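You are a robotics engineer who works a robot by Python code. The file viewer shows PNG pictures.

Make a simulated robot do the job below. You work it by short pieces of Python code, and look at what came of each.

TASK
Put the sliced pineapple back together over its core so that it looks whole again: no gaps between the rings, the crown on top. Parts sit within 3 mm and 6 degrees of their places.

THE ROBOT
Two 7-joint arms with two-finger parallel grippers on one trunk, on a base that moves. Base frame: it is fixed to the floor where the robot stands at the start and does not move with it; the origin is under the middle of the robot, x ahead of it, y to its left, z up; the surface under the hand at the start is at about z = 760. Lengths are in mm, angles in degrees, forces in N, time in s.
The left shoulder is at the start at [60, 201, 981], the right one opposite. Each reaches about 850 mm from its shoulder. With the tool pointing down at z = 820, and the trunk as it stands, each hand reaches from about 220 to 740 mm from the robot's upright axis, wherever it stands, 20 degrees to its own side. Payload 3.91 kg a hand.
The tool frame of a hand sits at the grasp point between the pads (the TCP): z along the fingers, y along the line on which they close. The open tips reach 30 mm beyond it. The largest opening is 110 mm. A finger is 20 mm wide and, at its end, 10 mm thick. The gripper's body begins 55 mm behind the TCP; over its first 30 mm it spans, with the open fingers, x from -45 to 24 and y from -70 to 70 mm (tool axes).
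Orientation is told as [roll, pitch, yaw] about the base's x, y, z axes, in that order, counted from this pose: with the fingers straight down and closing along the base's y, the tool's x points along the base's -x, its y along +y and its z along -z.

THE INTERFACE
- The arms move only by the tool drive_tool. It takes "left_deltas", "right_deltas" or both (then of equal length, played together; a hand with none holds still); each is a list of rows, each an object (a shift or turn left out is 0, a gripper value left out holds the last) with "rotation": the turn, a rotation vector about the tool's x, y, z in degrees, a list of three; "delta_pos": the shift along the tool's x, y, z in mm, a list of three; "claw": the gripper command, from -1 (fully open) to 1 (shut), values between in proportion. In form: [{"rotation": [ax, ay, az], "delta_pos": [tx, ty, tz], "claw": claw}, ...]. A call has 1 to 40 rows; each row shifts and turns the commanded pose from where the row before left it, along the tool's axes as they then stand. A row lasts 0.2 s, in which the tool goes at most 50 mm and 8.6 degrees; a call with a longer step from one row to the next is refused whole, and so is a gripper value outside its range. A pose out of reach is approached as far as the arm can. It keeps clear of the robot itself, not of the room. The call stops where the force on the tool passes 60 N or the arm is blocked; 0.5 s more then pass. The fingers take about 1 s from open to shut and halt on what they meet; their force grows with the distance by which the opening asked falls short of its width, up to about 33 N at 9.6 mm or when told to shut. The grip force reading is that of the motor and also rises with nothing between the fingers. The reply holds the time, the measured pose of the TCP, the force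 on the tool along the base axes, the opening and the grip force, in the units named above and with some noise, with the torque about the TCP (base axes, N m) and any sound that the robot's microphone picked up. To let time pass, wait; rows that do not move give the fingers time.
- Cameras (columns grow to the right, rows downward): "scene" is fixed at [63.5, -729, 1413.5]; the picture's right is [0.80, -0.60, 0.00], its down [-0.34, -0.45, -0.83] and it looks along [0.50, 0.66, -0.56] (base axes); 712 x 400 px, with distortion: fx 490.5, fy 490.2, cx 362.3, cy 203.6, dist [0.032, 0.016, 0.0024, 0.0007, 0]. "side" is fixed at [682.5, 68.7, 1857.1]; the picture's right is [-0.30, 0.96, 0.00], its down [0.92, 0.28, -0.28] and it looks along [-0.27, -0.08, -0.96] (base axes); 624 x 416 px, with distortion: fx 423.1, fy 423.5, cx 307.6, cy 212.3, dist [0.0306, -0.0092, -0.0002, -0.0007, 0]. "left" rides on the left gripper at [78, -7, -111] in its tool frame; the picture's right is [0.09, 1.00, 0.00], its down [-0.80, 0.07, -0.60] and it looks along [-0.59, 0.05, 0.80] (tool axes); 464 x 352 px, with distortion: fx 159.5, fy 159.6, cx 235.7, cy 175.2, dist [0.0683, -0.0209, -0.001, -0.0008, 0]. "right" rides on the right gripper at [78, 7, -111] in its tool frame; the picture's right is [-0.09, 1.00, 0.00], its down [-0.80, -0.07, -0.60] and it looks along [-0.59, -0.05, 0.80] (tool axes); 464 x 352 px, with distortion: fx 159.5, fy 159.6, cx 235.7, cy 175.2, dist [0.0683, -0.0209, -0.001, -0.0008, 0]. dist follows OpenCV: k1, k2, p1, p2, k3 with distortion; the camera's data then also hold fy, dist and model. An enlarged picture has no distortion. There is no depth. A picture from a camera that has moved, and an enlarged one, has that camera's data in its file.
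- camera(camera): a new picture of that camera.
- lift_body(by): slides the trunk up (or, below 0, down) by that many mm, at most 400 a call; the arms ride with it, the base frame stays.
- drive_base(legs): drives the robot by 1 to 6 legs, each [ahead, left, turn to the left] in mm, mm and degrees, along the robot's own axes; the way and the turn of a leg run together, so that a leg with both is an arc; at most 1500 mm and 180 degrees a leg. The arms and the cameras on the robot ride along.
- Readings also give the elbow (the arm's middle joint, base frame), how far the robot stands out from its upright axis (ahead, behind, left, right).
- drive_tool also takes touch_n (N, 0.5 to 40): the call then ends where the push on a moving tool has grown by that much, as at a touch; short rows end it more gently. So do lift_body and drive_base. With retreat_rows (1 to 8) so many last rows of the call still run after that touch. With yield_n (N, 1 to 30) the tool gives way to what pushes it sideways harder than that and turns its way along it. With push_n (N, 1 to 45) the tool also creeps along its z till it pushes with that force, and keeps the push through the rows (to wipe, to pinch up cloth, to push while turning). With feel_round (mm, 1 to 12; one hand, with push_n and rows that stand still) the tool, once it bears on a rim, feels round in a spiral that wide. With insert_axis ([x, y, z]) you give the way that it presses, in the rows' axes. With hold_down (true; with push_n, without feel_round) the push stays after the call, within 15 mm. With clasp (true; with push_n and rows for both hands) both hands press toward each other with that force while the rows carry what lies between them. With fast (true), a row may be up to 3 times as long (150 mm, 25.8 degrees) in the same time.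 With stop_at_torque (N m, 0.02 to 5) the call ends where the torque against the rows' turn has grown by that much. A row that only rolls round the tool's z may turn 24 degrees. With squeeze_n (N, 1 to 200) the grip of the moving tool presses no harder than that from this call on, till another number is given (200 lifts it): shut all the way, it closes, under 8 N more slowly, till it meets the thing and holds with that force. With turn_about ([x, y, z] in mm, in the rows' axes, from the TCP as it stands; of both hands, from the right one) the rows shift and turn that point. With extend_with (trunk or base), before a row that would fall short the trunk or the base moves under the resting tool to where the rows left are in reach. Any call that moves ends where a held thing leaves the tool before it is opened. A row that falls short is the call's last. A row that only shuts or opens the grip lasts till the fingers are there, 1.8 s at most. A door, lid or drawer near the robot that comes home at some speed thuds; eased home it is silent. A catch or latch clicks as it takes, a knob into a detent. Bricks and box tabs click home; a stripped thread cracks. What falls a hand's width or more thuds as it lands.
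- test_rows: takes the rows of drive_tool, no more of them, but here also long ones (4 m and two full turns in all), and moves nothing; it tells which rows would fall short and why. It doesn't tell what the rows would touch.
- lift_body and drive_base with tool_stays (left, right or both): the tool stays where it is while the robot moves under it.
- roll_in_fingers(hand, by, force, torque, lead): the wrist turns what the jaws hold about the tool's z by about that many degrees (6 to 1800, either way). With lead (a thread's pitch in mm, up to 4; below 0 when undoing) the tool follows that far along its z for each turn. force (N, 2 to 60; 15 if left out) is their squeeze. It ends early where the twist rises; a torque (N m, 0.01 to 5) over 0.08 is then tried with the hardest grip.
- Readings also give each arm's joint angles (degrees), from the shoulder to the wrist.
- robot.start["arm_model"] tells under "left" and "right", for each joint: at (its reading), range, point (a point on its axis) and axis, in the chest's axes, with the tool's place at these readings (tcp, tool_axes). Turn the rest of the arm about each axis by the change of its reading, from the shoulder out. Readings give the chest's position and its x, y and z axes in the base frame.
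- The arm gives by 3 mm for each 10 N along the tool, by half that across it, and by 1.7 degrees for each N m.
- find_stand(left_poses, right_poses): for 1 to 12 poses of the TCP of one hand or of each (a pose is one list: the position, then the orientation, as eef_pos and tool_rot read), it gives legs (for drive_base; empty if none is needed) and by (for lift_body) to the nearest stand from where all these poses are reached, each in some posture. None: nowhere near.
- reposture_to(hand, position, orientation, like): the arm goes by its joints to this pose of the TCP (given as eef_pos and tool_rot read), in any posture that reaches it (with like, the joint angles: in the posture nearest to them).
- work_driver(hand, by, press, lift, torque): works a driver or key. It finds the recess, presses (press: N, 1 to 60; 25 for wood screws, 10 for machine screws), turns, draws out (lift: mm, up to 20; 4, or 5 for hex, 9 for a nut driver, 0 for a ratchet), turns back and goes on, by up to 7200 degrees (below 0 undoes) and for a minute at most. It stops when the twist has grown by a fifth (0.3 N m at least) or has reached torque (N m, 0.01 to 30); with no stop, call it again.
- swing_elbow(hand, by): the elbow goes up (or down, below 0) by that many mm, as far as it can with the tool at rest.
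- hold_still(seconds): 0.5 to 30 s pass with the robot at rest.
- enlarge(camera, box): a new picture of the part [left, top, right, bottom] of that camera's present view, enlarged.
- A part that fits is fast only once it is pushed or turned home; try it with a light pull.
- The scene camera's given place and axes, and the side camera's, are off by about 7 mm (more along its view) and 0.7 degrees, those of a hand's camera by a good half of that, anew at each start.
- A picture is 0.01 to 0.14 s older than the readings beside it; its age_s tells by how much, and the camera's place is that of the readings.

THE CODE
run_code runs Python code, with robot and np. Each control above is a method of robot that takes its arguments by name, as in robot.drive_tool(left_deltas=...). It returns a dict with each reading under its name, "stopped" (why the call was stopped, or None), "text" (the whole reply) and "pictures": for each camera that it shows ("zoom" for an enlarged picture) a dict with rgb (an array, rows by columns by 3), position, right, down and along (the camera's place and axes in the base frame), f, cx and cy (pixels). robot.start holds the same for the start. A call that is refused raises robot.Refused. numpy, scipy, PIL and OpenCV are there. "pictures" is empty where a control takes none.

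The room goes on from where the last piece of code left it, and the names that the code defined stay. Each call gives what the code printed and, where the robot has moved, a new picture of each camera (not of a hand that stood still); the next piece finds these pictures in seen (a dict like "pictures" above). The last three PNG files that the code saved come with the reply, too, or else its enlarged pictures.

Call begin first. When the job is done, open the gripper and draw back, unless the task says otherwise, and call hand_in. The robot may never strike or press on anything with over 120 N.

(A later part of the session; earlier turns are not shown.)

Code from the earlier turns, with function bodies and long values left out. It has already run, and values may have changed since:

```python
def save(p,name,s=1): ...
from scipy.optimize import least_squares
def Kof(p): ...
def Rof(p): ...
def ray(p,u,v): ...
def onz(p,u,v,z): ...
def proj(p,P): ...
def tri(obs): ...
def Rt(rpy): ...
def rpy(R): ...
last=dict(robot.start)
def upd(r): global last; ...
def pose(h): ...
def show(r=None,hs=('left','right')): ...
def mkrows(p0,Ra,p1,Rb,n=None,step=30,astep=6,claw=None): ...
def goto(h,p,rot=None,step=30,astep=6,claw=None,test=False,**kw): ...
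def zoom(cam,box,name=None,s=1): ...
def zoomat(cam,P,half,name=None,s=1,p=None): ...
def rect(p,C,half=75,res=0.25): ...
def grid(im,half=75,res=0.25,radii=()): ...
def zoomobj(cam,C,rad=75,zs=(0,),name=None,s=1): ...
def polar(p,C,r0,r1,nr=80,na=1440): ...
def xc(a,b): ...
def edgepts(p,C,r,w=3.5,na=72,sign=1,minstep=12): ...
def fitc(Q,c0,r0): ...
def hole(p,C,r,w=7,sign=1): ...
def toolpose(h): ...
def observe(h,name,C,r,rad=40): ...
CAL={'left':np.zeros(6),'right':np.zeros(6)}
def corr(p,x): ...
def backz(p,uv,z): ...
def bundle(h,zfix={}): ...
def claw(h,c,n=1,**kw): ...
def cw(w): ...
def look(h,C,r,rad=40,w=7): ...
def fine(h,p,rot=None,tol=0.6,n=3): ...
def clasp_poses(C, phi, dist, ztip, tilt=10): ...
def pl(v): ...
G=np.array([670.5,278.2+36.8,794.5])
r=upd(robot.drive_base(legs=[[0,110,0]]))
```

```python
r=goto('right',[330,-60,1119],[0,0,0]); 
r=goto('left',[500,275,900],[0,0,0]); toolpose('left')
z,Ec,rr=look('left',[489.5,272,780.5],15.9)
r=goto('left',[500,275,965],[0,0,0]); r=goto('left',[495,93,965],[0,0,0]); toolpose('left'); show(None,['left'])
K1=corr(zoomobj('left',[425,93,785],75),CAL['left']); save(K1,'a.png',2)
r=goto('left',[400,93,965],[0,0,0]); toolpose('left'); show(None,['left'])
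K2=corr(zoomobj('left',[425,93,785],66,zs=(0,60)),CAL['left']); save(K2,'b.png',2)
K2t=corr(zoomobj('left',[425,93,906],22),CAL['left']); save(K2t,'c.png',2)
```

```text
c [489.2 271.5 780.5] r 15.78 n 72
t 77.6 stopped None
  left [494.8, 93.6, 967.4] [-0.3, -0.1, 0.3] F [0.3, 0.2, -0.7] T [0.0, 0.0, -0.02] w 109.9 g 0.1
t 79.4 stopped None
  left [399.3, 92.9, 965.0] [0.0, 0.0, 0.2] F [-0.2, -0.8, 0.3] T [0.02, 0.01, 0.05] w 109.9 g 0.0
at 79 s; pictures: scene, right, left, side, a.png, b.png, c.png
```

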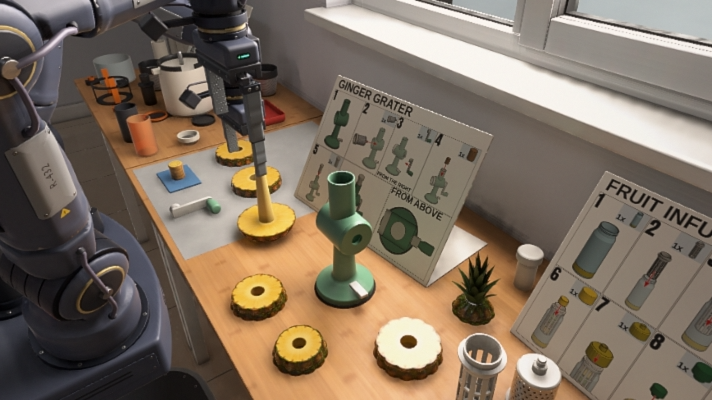

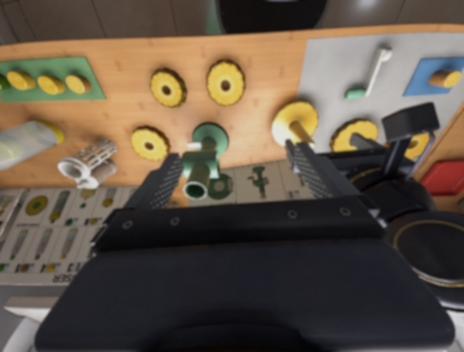

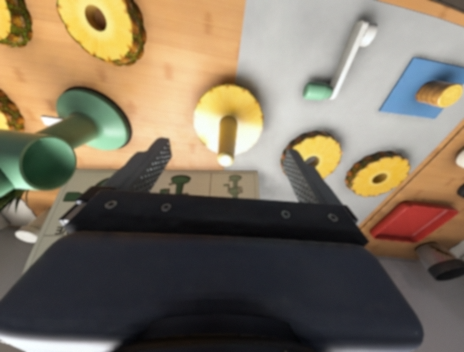

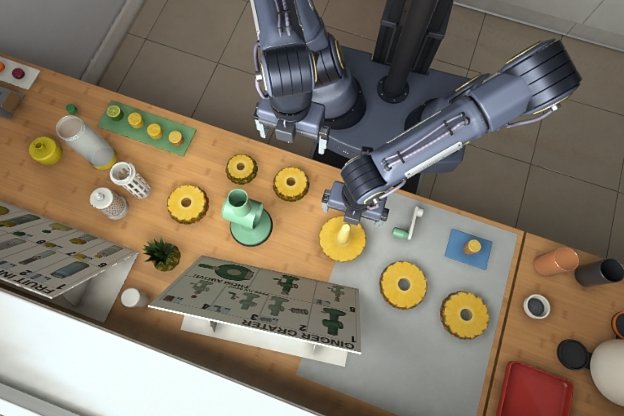

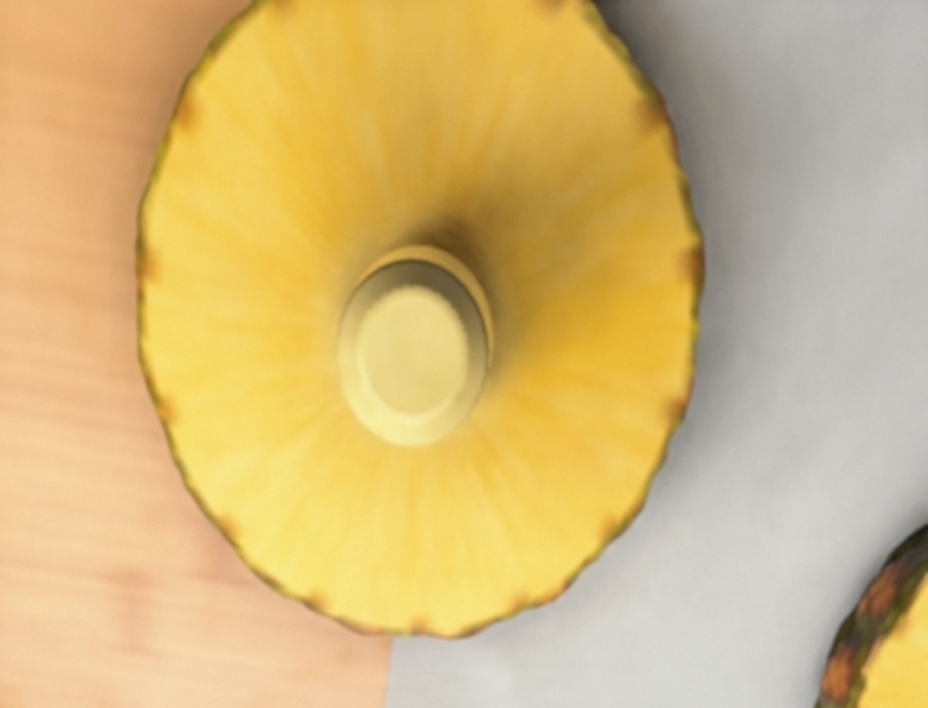

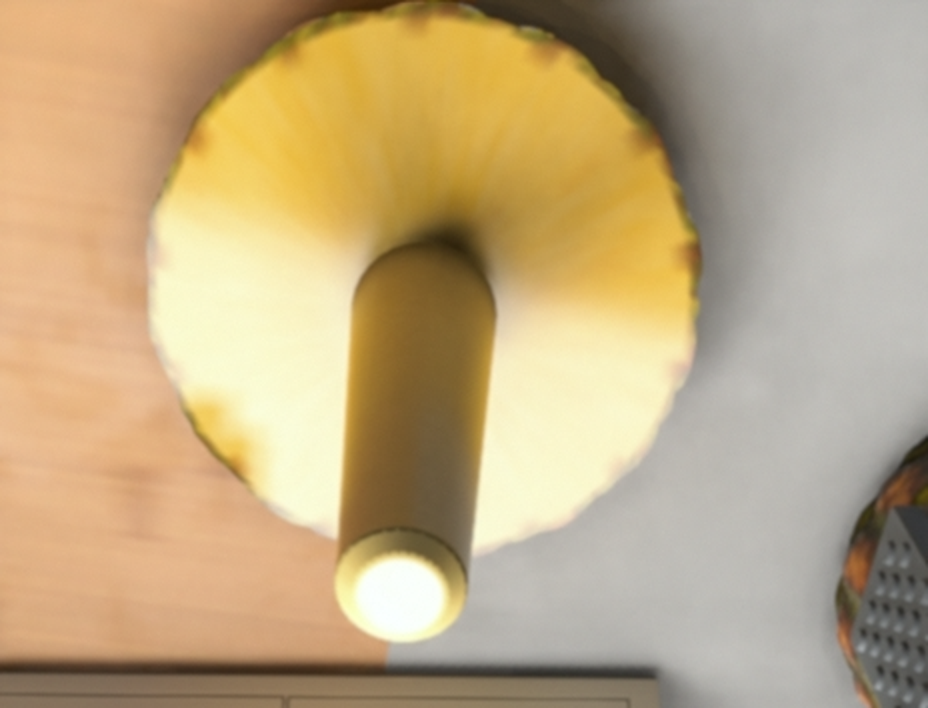

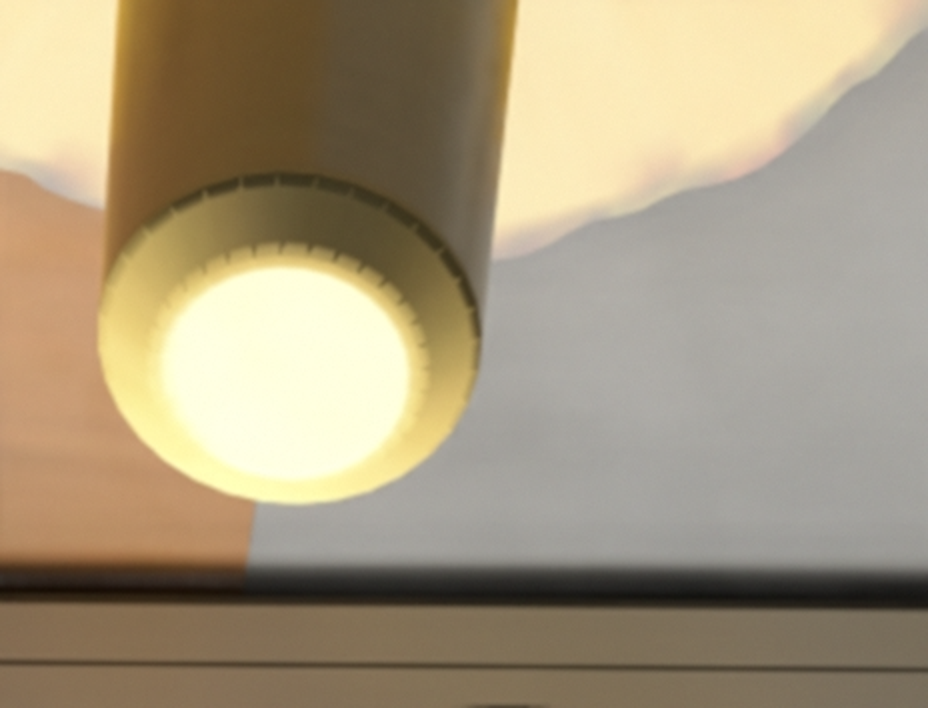

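```python
def fit3(views,x0):
    def f(x):
        out=[]
        for p,uv in views:
            Q=backz(p,uv,x[2]); out+=list(np.hypot(Q[:,0]-x[0],Q[:,1]-x[1])-x[3])
        return np.array(out)
    s=least_squares(f,x0,loss='soft_l1',f_scale=0.5); return s.x,np.std(s.fun)
h2=lambda L:(np.array(L,float)+0.5)/2-0.5
print('tip top',tri([(K1,*h2([412,350])),(K2t,*h2([287,372]))]))
print('tip rim',fit3([(K1,h2([(338,352),(487,350),(412,259),(412,446),(360,288),(465,415)])),(K2t,h2([(99,330),(481,345),(285,172),(295,504),(160,215),(440,255),(165,460)]))],[425,93,903,9]))
print('foot',fit3([(K1,h2([(418,245),(493,335),(480,284),(370,268)])),(K2,h2([(426,241),(354,290),(495,305),(380,256),(470,256)]))],[425,93,785,16]))
print('rim',fit3([(K1,h2([(137,265),(704,265),(425,636),(190,85),(655,90),(215,530),(635,515)])),(K2,h2([(147,270),(701,262),(425,2),(215,100),(640,105),(210,455),(640,458)]))],[425,93,785,61]))
for C in ([489,271.5],):
  for phi in (45,60):
    cps=[clasp_poses(C,phi,57,zt) for zt in (768,935)]+[clasp_poses([425,93],phi,57,zt) for zt in (935,790)]
    r=robot.find_stand(left_poses=[pl(c['left']) for c in cps],right_poses=[pl(c['right']) for c in cps])
    print(C,phi,r['text'].replace('\n',' '))
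```

```text
tip top (array([422.,  91., 912.]), [0.2, 0.2])
tip rim (array([422.7,  90.9, 908.1,   9.7]), np.float64(0.1798807210178322))
foot (array([421.9,  89.5, 790.8,  16. ]), np.float64(0.17953185818078113))
rim (array([422. ,  89.6, 790.6,  61. ]), np.float64(0.5182233044358525))
[489, 271.5] 45 legs: [[75.0, 0.0, 0.0]] by: 100.0
[489, 271.5] 60 legs: [[150.0, 75.0, 0.0], [0.0, 0.0, -15.0]] by: 100.0
at 79 s; pictures: scene, side
```

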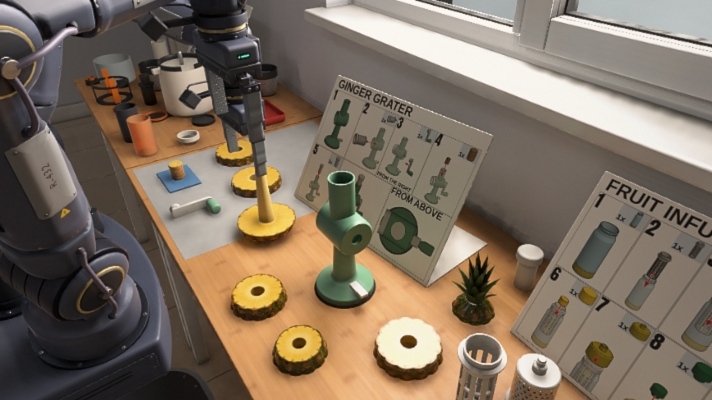

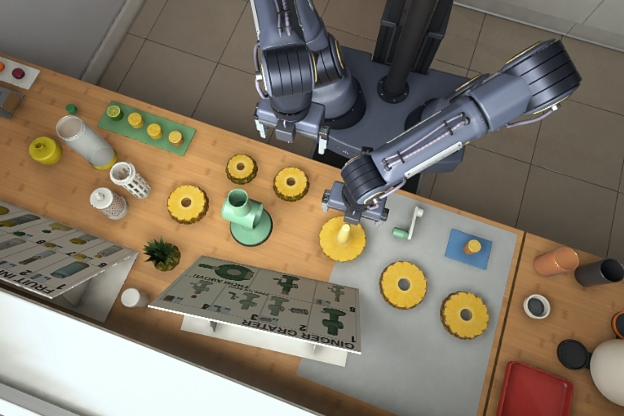

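```python
CORE=np.array([422.1,90.3])
for tilt in (10,5):
 for nm,C,zt in (('stage',Ec,768),('stage up',Ec,935),('core up',CORE,935),('core',CORE,795)):
    cp=clasp_poses(C,45,57,zt,tilt)
    print(tilt,nm,'L:',robot.find_stand(left_poses=[pl(cp['left'])])['text'].replace('\n',' '),' R:',robot.find_stand(right_poses=[pl(cp['right'])])['text'].replace('\n',' '))
cp=clasp_poses(Ec,45,57,935)
r=goto('left',*cp['left'],test=True)
```

```text
10 stage L: legs: [] by: 0.0  R: legs: [[0.0, -75.0, 0.0]] by: 0.0
10 stage up L: legs: [] by: 100.0  R: legs: [[75.0, 0.0, 0.0]] by: 100.0
10 core up L: legs: [] by: 0.0  R: legs: [] by: 0.0
10 core L: legs: [] by: 0.0  R: legs: [] by: 100.0
5 stage L: legs: [] by: 0.0  R: legs: [[0.0, -75.0, 0.0]] by: 0.0
5 stage up L: legs: [] by: 100.0  R: legs: [[75.0, 0.0, 0.0]] by: 100.0
5 core up L: legs: [] by: 0.0  R: legs: [[0.0, 75.0, 0.0]] by: 0.0
5 core L: legs: [] by: 0.0  R: legs: [[0.0, 75.0, 0.0]] by: 0.0
every row is in reach
at 79 s; pictures: scene, side
```

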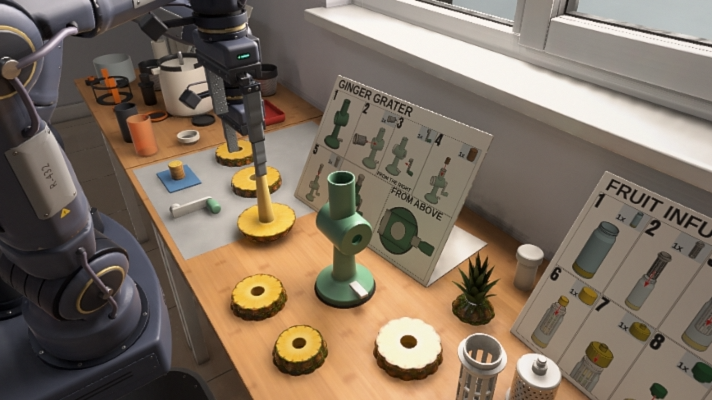

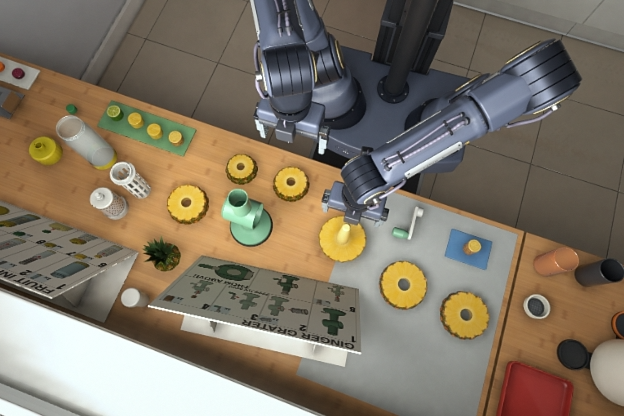

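```python
def goto2(targets,step=30,astep=6,test=False,claws=None,start=None,**kw):
    st=start or {h:pose(h) for h in targets}; n=1
    for h,(p,R) in targets.items():
        n=max(n,len(mkrows(*st[h],p,R,step=step,astep=astep)))
    rows={h+'_deltas':mkrows(*st[h],p,R,n=n,claw=claws) for h,(p,R) in targets.items()}
    if test: return rows
    assert n<=40
    return upd(robot.drive_tool(**rows,**kw))
def testpath(seq,step=100,astep=25):
    st={h:pose(h) for h in ('left','right')}; L=[];Rr=[];marks=[]
    for t in seq:
        rows=goto2(t,step=step,astep=astep,test=True,start=st); L+=rows['left_deltas'];Rr+=rows['right_deltas']; st=t; marks.append(len(L))
    print(marks, robot.test_rows(left_deltas=L,right_deltas=Rr)['text'])
r=goto('left',[500,330,975],[0,0,0]); 
cp=clasp_poses(Ec,45,85,900)
r=goto('left',*cp['left'],astep=8,claw=cw(50)); show(r)
print(last['left_joint angles'],last['left_elbow'])
testpath([clasp_poses(Ec,45,85,945),clasp_poses(Ec,45,70,768),clasp_poses(Ec,45,57,768),clasp_poses(Ec,45,57,935),clasp_poses(CORE,45,57,935),clasp_poses(CORE,45,57,797),clasp_poses(CORE,45,75,797),clasp_poses(CORE,45,75,945)])
```

```text
t 85.5 stopped None
  left [560.6, 341.6, 927.0] [0.3, -10.1, -134.8] F [0.3, 0.4, 1.2] T [-0.01, 0.02, -0.01] w 50.0 g 0.1
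  right [331.6, -61.7, 1121.3] [-0.1, 0.0, 0.1] F [-0.6, 0.8, -0.6] T [0.01, 0.02, 0.01] w 110.2 g 0.1
[11.3, 43.3, 21.1, 65.2, -26.3, 83.0, -122.9] [285.8, 440.0, 1193.3]
[4, 6, 7, 9, 11, 13, 14, 16] every row is in reach
at 85 s; pictures: scene, left, side
```

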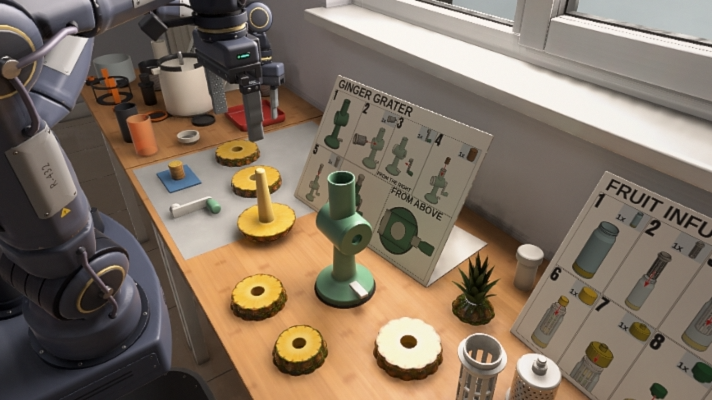

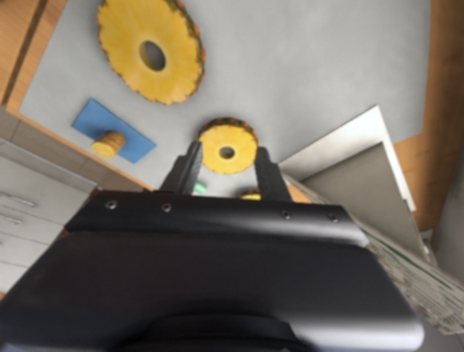

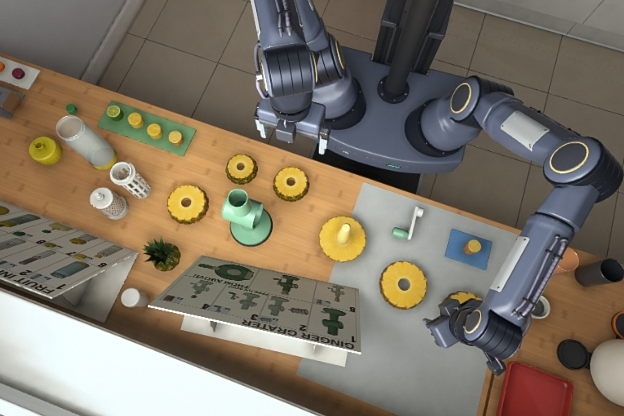

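```python
cp=clasp_poses(Ec,45,80,950)
r=goto('right',*cp['right'],claw=cw(50)); show(r)
r=goto2(clasp_poses(Ec,45,70,900),step=20); show(r)
r=goto2(clasp_poses(Ec,45,70,800),step=15); show(r)
zoomobj('scene',[Ec[0],Ec[1],800],110,zs=(-30,110),name='a.png',s=1.5)
zoomobj('side',[Ec[0],Ec[1],780],150,name='b.png',s=1.5)
```

```text
t 88.7 stopped None
  left [559.8, 342.5, 927.7] [0.3, -10.2, -134.7] F [-0.3, 0.7, 0.4] T [0.01, -0.01, 0.01] w 50.0 g 0.1
  right [417.8, 203.4, 976.3] [0.1, -10.2, 44.6] F [-0.4, -0.8, 0.6] T [0.03, 0.0, 0.03] w 49.6 g 0.0
t 89.8 stopped None
  left [549.0, 331.8, 927.4] [-0.2, -9.9, -135.1] F [0.5, -0.2, -1.2] T [0.0, -0.01, -0.01] w 50.0 g 0.1
  right [431.6, 212.8, 928.0] [0.2, -10.0, 45.1] F [-0.1, 0.1, 0.0] T [0.0, -0.04, -0.01] w 49.6 g 0.0
t 92.3 stopped None
  left [548.6, 330.4, 830.0] [-0.1, -10.0, -135.2] F [-0.3, -0.3, 0.7] T [0.0, -0.04, 0.0] w 50.0 g 0.1
  right [426.6, 209.0, 828.7] [-0.2, -9.8, 45.1] F [-0.1, -0.2, 0.4] T [-0.03, -0.02, -0.03] w 49.6 g 0.0
at 92 s; pictures: scene, right, left, side, a.png, b.png
```

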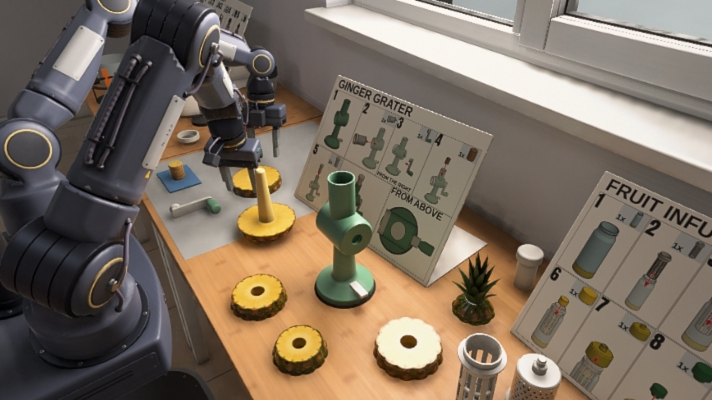

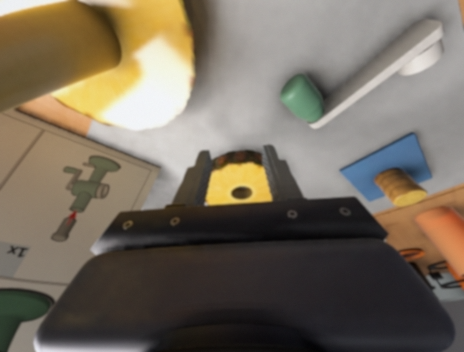

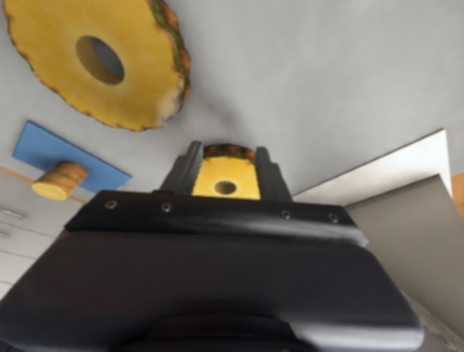

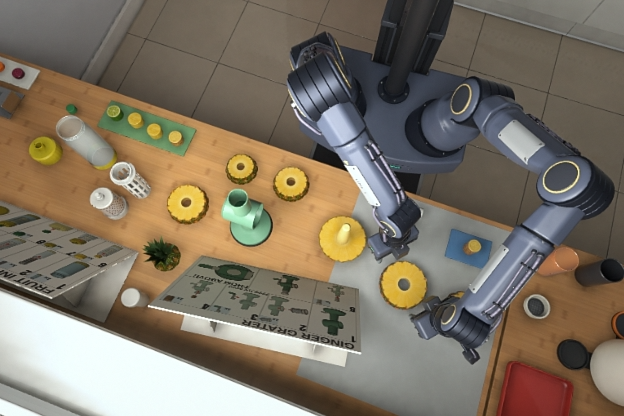

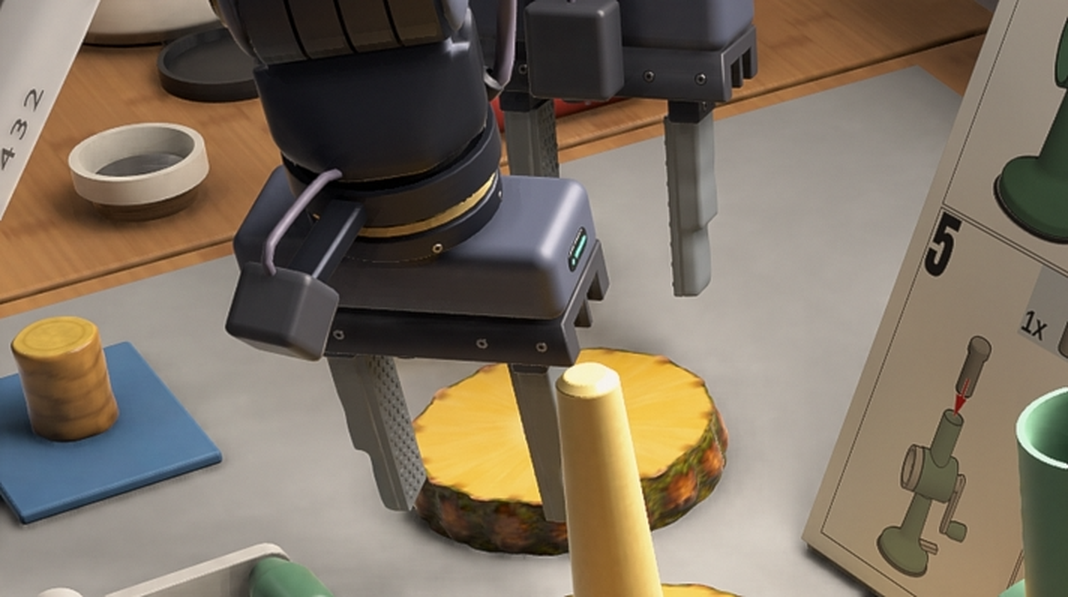

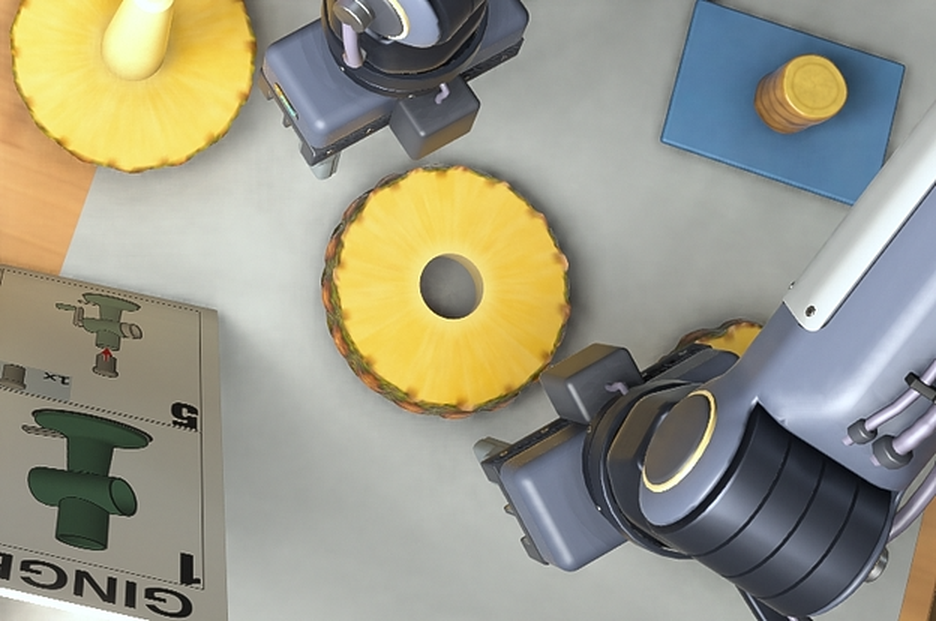

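```python
def fine2(t,tol=0.6,n=3,gain=0.7):
    for i in range(n):
        upd(robot.hold_still(seconds=0.5))
        es={h:np.array(t[h][0])-pose(h)[0] for h in t}
        if max(np.linalg.norm(e) for e in es.values())<tol: break
        goto2({h:(pose(h)[0]+gain*es[h],t[h][1]) for h in t})
    upd(robot.hold_still(seconds=0.5))
def corners():
    out={}
    for h in ('left','right'):
        p,R=pose(h); out[h]=p+R@np.array([-10,0,30.])
    return out
def cinfo():
    c=corners(); m=(c['left']+c['right'])/2; d=c['left']-c['right']
    print('mid',np.round(m,1),'half gap %.1f'%(np.linalg.norm(d)/2),'dz %.1f'%d[2],'phi %.1f'%np.degrees(np.arctan2(d[1],d[0]))); return m
r=goto2(clasp_poses(Ec,45,66,772),step=5,touch_n=5); show(r)
fine2(clasp_poses(Ec,45,60,769.5)); show(); cinfo()
zoomobj('scene',[Ec[0],Ec[1],780],90,zs=(-20,50),name='a.png',s=1.5)
```

```text
t 94.2 stopped None
  left [548.6, 327.8, 798.2] [0.2, -10.0, -134.9] F [-0.6, 0.1, -0.3] T [0.02, 0.04, 0.03] w 50.0 g 0.1
  right [432.8, 217.4, 799.8] [-0.1, -9.9, 45.1] F [0.0, -0.6, 0.2] T [0.01, 0.01, 0.03] w 49.6 g 0.0
t 98.1 stopped None
  left [542.7, 324.9, 796.7] [0.1, -10.0, -134.9] F [0.2, 0.2, 0.2] T [0.0, -0.01, 0.0] w 50.0 g 0.1
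  right [436.4, 218.8, 799.0] [0.1, -10.2, 44.9] F [-0.2, -1.0, -0.3] T [0.0, -0.01, -0.01] w 49.6 g 0.1
mid [489.6 271.9 770.1] half gap 60.0 dz -2.4 phi 44.9
at 98 s; pictures: scene, right, left, side, a.png
```

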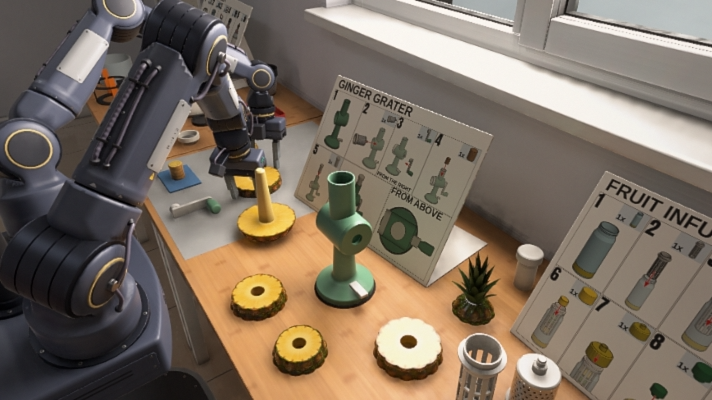

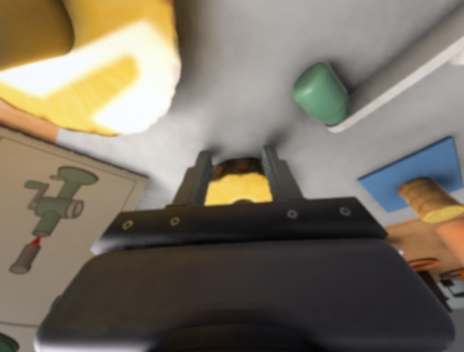

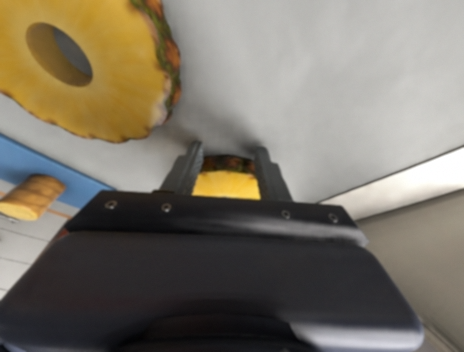

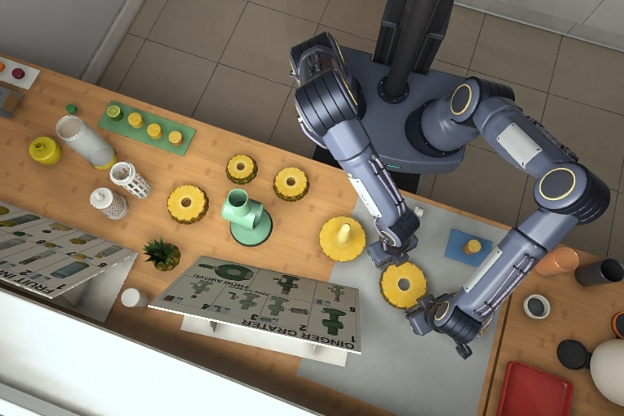

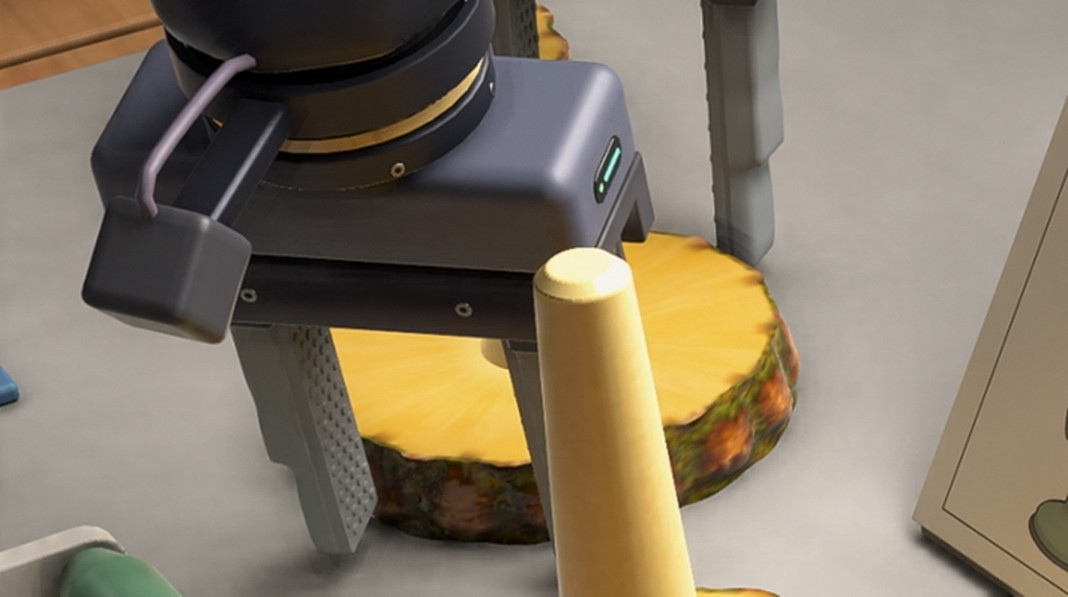

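```python
p,R=pose('right'); goto('right',p+[0,0,-1.5],R); upd(robot.hold_still(seconds=0.5)); cinfo()
def cmove(d,n=None,step=8,F=14,extra=0,**kw):
    d=np.array(d,float); n=n or max(1,int(np.ceil(np.linalg.norm(d)/step)))
    rows={}
    for h in ('left','right'):
        R=Rt([0,-10,45 if h=='right' else -135]) if False else pose(h)[1]
        rows[h+'_deltas']=[{'delta_pos':[float(x) for x in R.T@d/n]} for i in range(n)]+[{'delta_pos':[0,0,0]}]*extra
    pr,Rr=pose('right'); mid=(pose('left')[0]+pr)/2
    r=upd(robot.drive_tool(**rows,clasp=True,push_n=F,turn_about=[float(x) for x in Rr.T@(mid-pr)],**kw)); return r
r=cmove([0,0,0],n=8); print(r['text']); cinfo()
```

```text
mid [489.8 272.4 768.7] half gap 59.5 dz 0.3 phi 44.7
time_s: 100.8
left_eef_pos: [536.8, 318.9, 798.9]
left_tool_rot: [0.3, -9.0, -134.6]
left_wrist_force: [9.8, 8.9, 2.1]
left_mean force: [6.65, 6.26, 0.59]
left_wrist_torque: [0.24, -0.21, -0.02]
left_gripper_width: 50.4
left_gripper_force: 1.1
left_joint angles: [13.2, 49.5, 17.8, 80.1, -30.8, 61.9, -117.3]
left_elbow: [309.3, 442.3, 1166.0]
right_eef_pos: [442.6, 224.0, 796.0]
right_tool_rot: [0.0, -9.1, 44.8]
right_wrist_force: [-8.4, -8.3, 3.5]
right_mean force: [-6.69, -6.38, 2.36]
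right_wrist_torque: [-0.19, 0.26, 0.04]
right_gripper_width: 49.6
right_gripper_force: 0.4
right_joint angles: [-33.1, 58.0, 7.3, 89.6, -33.3, 40.6, 18.3]
right_elbow: [297.7, -4.3, 1202.5]
left joints allow a turn about the tool's z of: [70.0, -340.0]
right joints allow a turn about the tool's z of: [220.0, -210.0]
trunk travel left (down, up): [-424.0, 166.0]
robot x, y, heading: [1.8, 113.4, 0.0]
stands out: [623.0, 287.0, 408.0, 296.0]
chest position: [2.2, 109.8, 980.7]
chest axes: [[1.0, 0.0023, -0.0022], [-0.0023, 1.0, -0.0009], [0.0022, 0.0009, 1.0]]
mid [489.8 271.4 769.4] half gap 52.3 dz 2.9 phi 45.2
at 101 s; pictures: scene, right, left, side
```

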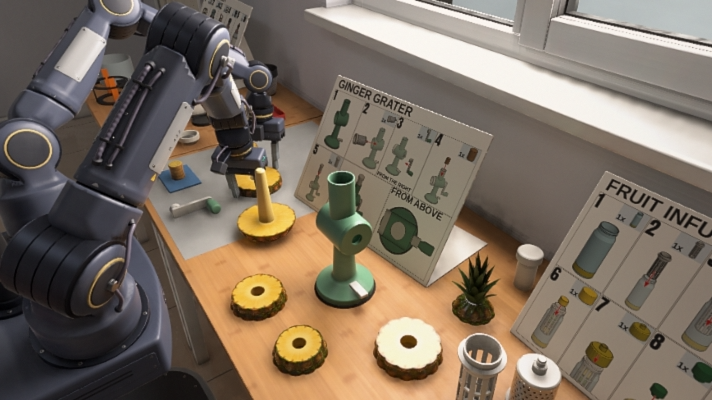

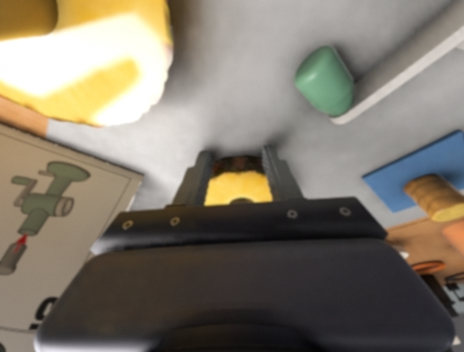

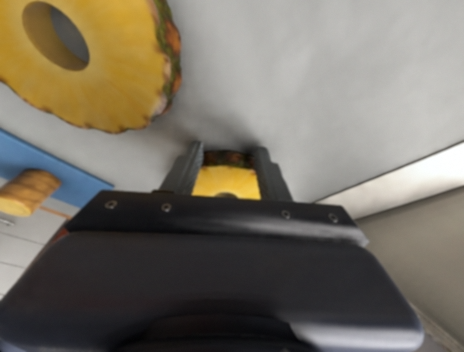

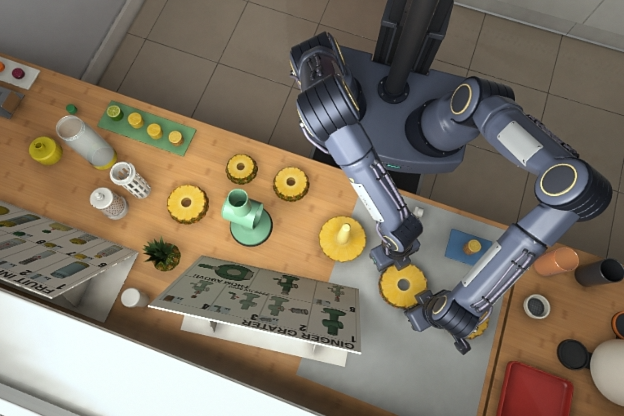

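```python
RC={'right':Rt([0,-10,45]),'left':Rt([0,-10,-135])}
def cmove(d,n=None,step=8,F=15,extra=0,**kw):
    d=np.array(d,float); n=n or max(1,int(np.ceil(np.linalg.norm(d)/step)))
    rows={}
    for h in ('left','right'):
        rows[h+'_deltas']=[{'delta_pos':[float(x) for x in RC[h].T@d/n]} for i in range(n)]+[{'delta_pos':[0,0,0]}]*extra
    pr,Rr=pose('right'); mid=(pose('left')[0]+pr)/2
    r=upd(robot.drive_tool(**rows,clasp=True,push_n=F,turn_about=[float(x) for x in Rr.T@(mid-pr)],**kw)); return r
zs0=zoomobj('side',[Ec[0],Ec[1],780],90); print('side hole before',hole(zs0,[484,263,785],15.9)[:2])
r=cmove([0,0,15],step=3,extra=3); show(r); cinfo(); print(r.get('left_mean force'),r.get('right_mean force'))
zoomobj('scene',[Ec[0],Ec[1],780],90,zs=(-20,50),name='a.png',s=1.5)
zoomobj('side',[Ec[0],Ec[1],780],90,name='b.png',s=1.5)
```

```text
side hole before (array([488.1, 261.2, 785. ]), np.float64(15.498215437975286))
t 102.6 stopped None
  left [534.2, 320.5, 813.5] [0.2, -8.8, -134.6] F [10.4, 10.0, -0.1] T [0.33, -0.26, 0.04] w 50.4 g 2.1
  right [442.6, 225.0, 809.0] [-0.2, -8.6, 44.8] F [-11.3, -10.2, -2.3] T [-0.34, 0.3, 0.0] w 50.4 g 1.8
mid [488.5 272.6 783.1] half gap 51.8 dz 4.6 phi 46.5
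[10.49, 10.22, -0.28] [-10.8, -10.59, -2.11]
at 103 s; pictures: scene, right, left, side, a.png, b.png
```

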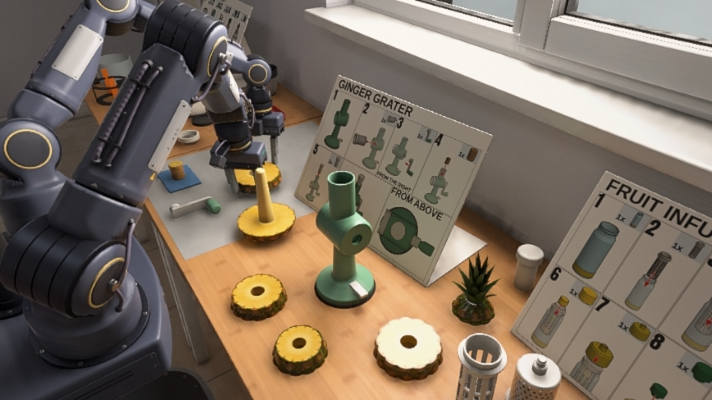

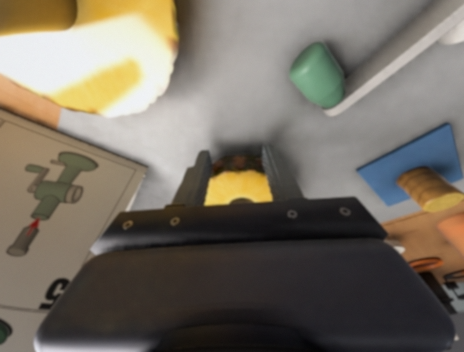

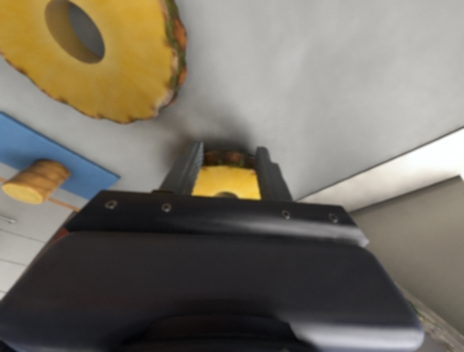

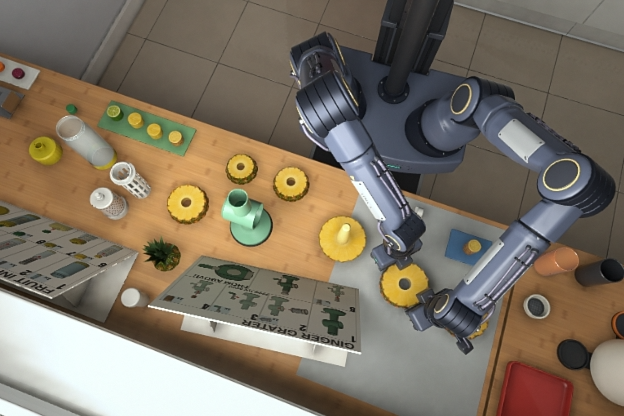

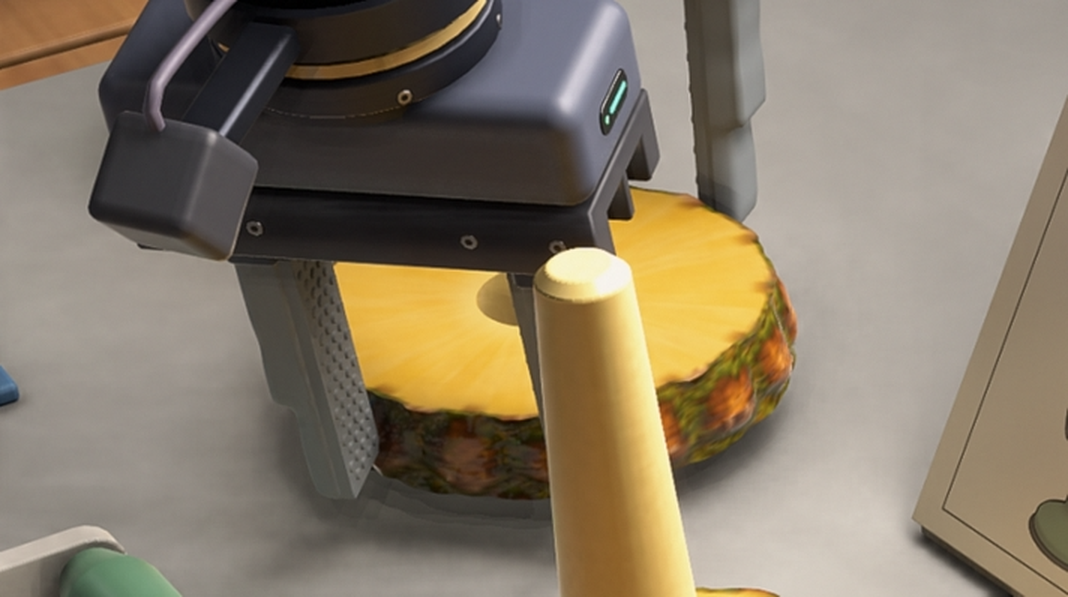

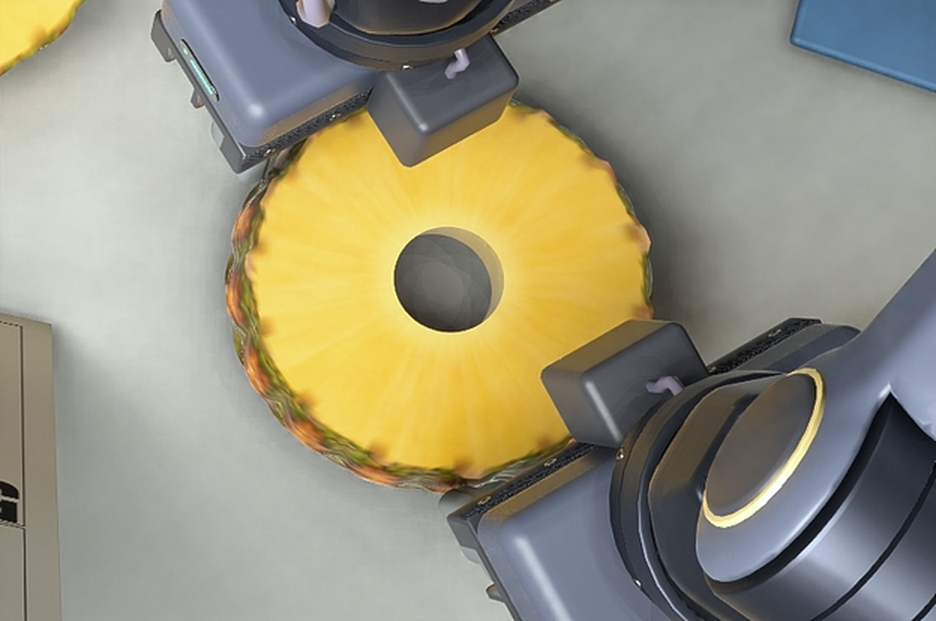

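```python
r=cmove([0,0,155],step=8,extra=2); show(r); m=cinfo(); print(r.get('left_mean force'),r.get('right_mean force'))
if not r['stopped'] and r['left_wrist_force'][0]>6:
    r=cmove([CORE[0]-m[0],CORE[1]-m[1],0],step=8,extra=3); show(r); m=cinfo(); print(r.get('left_mean force'),r.get('right_mean force'))
za=zoomobj('scene',[CORE[0],CORE[1],930],90,zs=(-60,50),name='a.png',s=1.5)
zb=zoomobj('side',[CORE[0],CORE[1],940],90,name='b.png',s=1.5)
```

```text
t 107.2 stopped None
  left [534.2, 318.9, 968.1] [0.0, -8.8, -134.3] F [10.1, 10.3, -0.2] T [0.37, -0.23, 0.03] w 50.4 g 1.6
  right [443.5, 225.1, 963.9] [-0.1, -8.8, 44.8] F [-10.2, -10.7, -1.5] T [-0.36, 0.26, -0.01] w 50.5 g 2.1
mid [488.9 271.9 937.9] half gap 50.8 dz 4.2 phi 46.2
[10.78, 10.21, -0.35] [-10.56, -10.27, -1.34]
t 113.0 stopped None
  left [468.5, 137.4, 967.4] [-0.1, -8.7, -134.3] F [9.4, 10.7, -1.0] T [0.33, -0.27, -0.01] w 50.4 g 1.5
  right [375.9, 44.5, 963.0] [0.1, -8.7, 44.6] F [-9.8, -12.0, -2.4] T [-0.35, 0.24, -0.11] w 50.0 g 1.0
mid [422.3  90.9 937.1] half gap 51.2 dz 4.4 phi 45.1
[9.7, 10.37, -0.49] [-9.69, -10.78, -1.84]
at 113 s; pictures: scene, right, left, side, a.png, b.png
```

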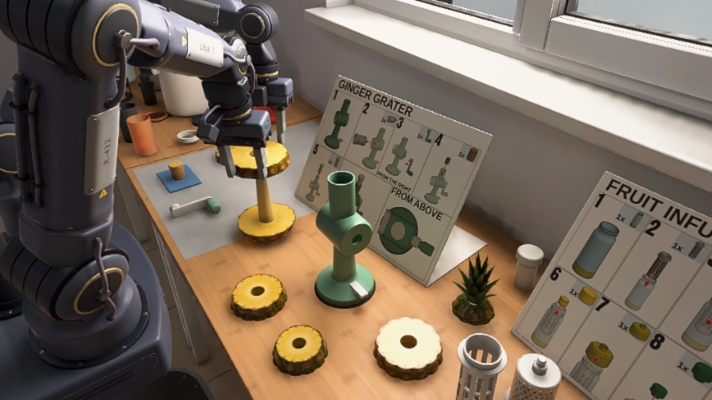

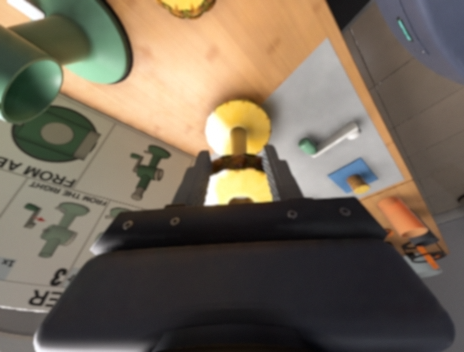

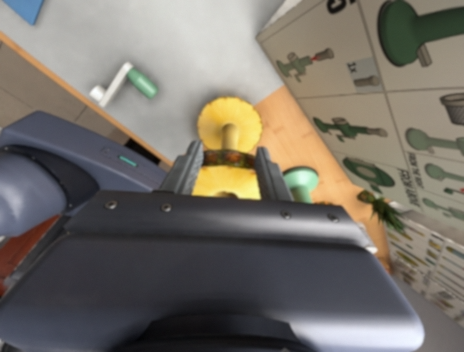

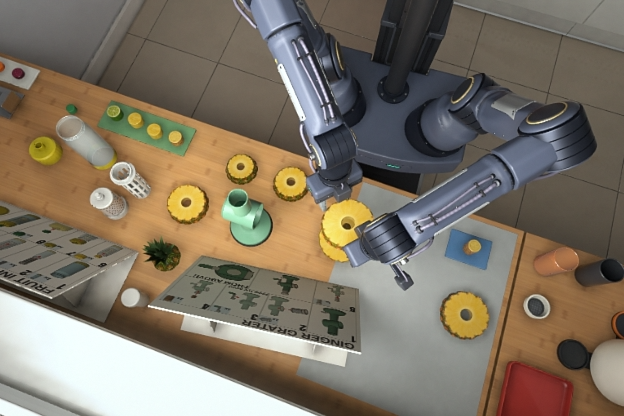

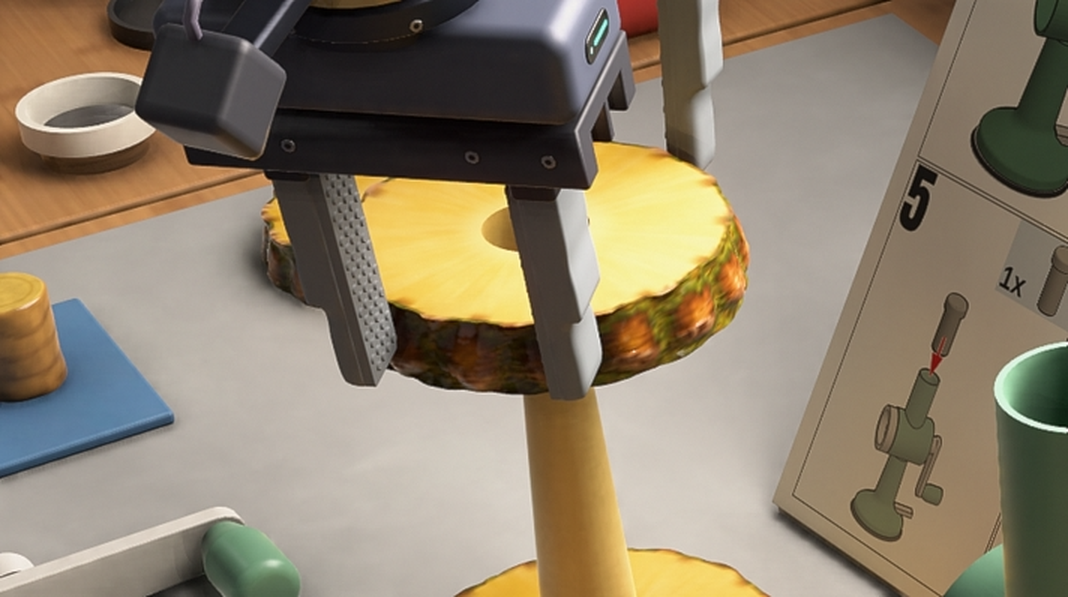

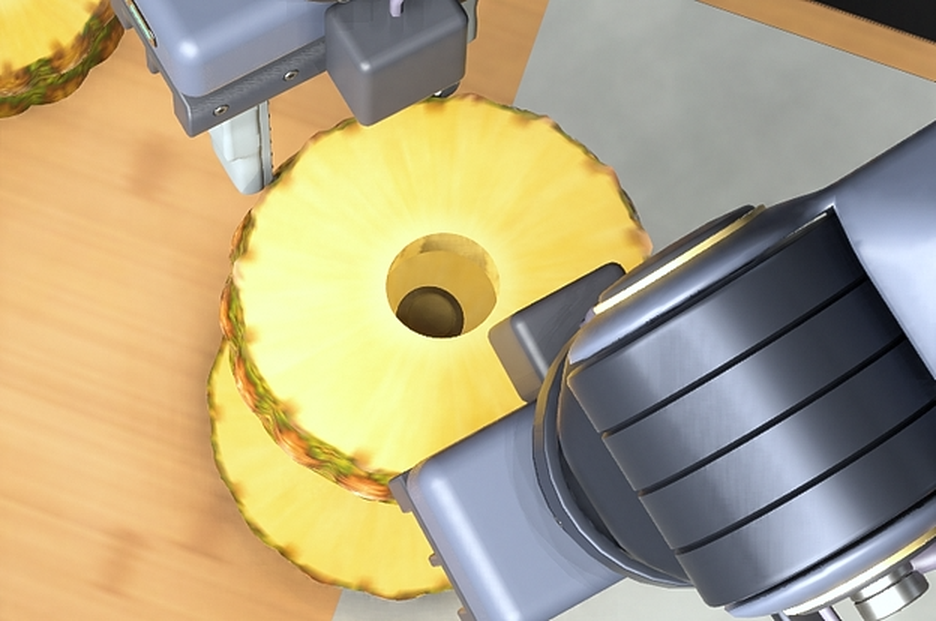

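```python
print(onz(zb,442/1.5,285/1.5,950), onz(zb,430/1.5,312/1.5,912))
r=cmove([0,0,-45],step=4,extra=3); show(r); m=cinfo(); print(r.get('left_mean force'),r.get('right_mean force'))
za=zoomobj('scene',[CORE[0],CORE[1],890],90,zs=(-60,50),name='a.png',s=1.5)
zb=zoomobj('side',[CORE[0],CORE[1],900],70,name='b.png',s=1.5)
```

```text
[422.7  82.1 950. ] [420.6  81.5 912. ]
t 116.3 stopped None
  left [468.6, 136.4, 922.0] [-0.1, -8.7, -134.4] F [9.7, 11.7, -0.3] T [0.38, -0.24, -0.03] w 50.4 g 2.0
  right [376.3, 43.7, 917.4] [0.0, -8.6, 44.5] F [-9.9, -10.9, -2.3] T [-0.35, 0.24, -0.1] w 50.3 g 2.0
mid [422.5  90.  891.5] half gap 51.1 dz 4.6 phi 45.2
[10.0, 10.71, -0.42] [-10.42, -11.16, -1.61]
at 116 s; pictures: scene, right, left, side, a.png, b.png
```

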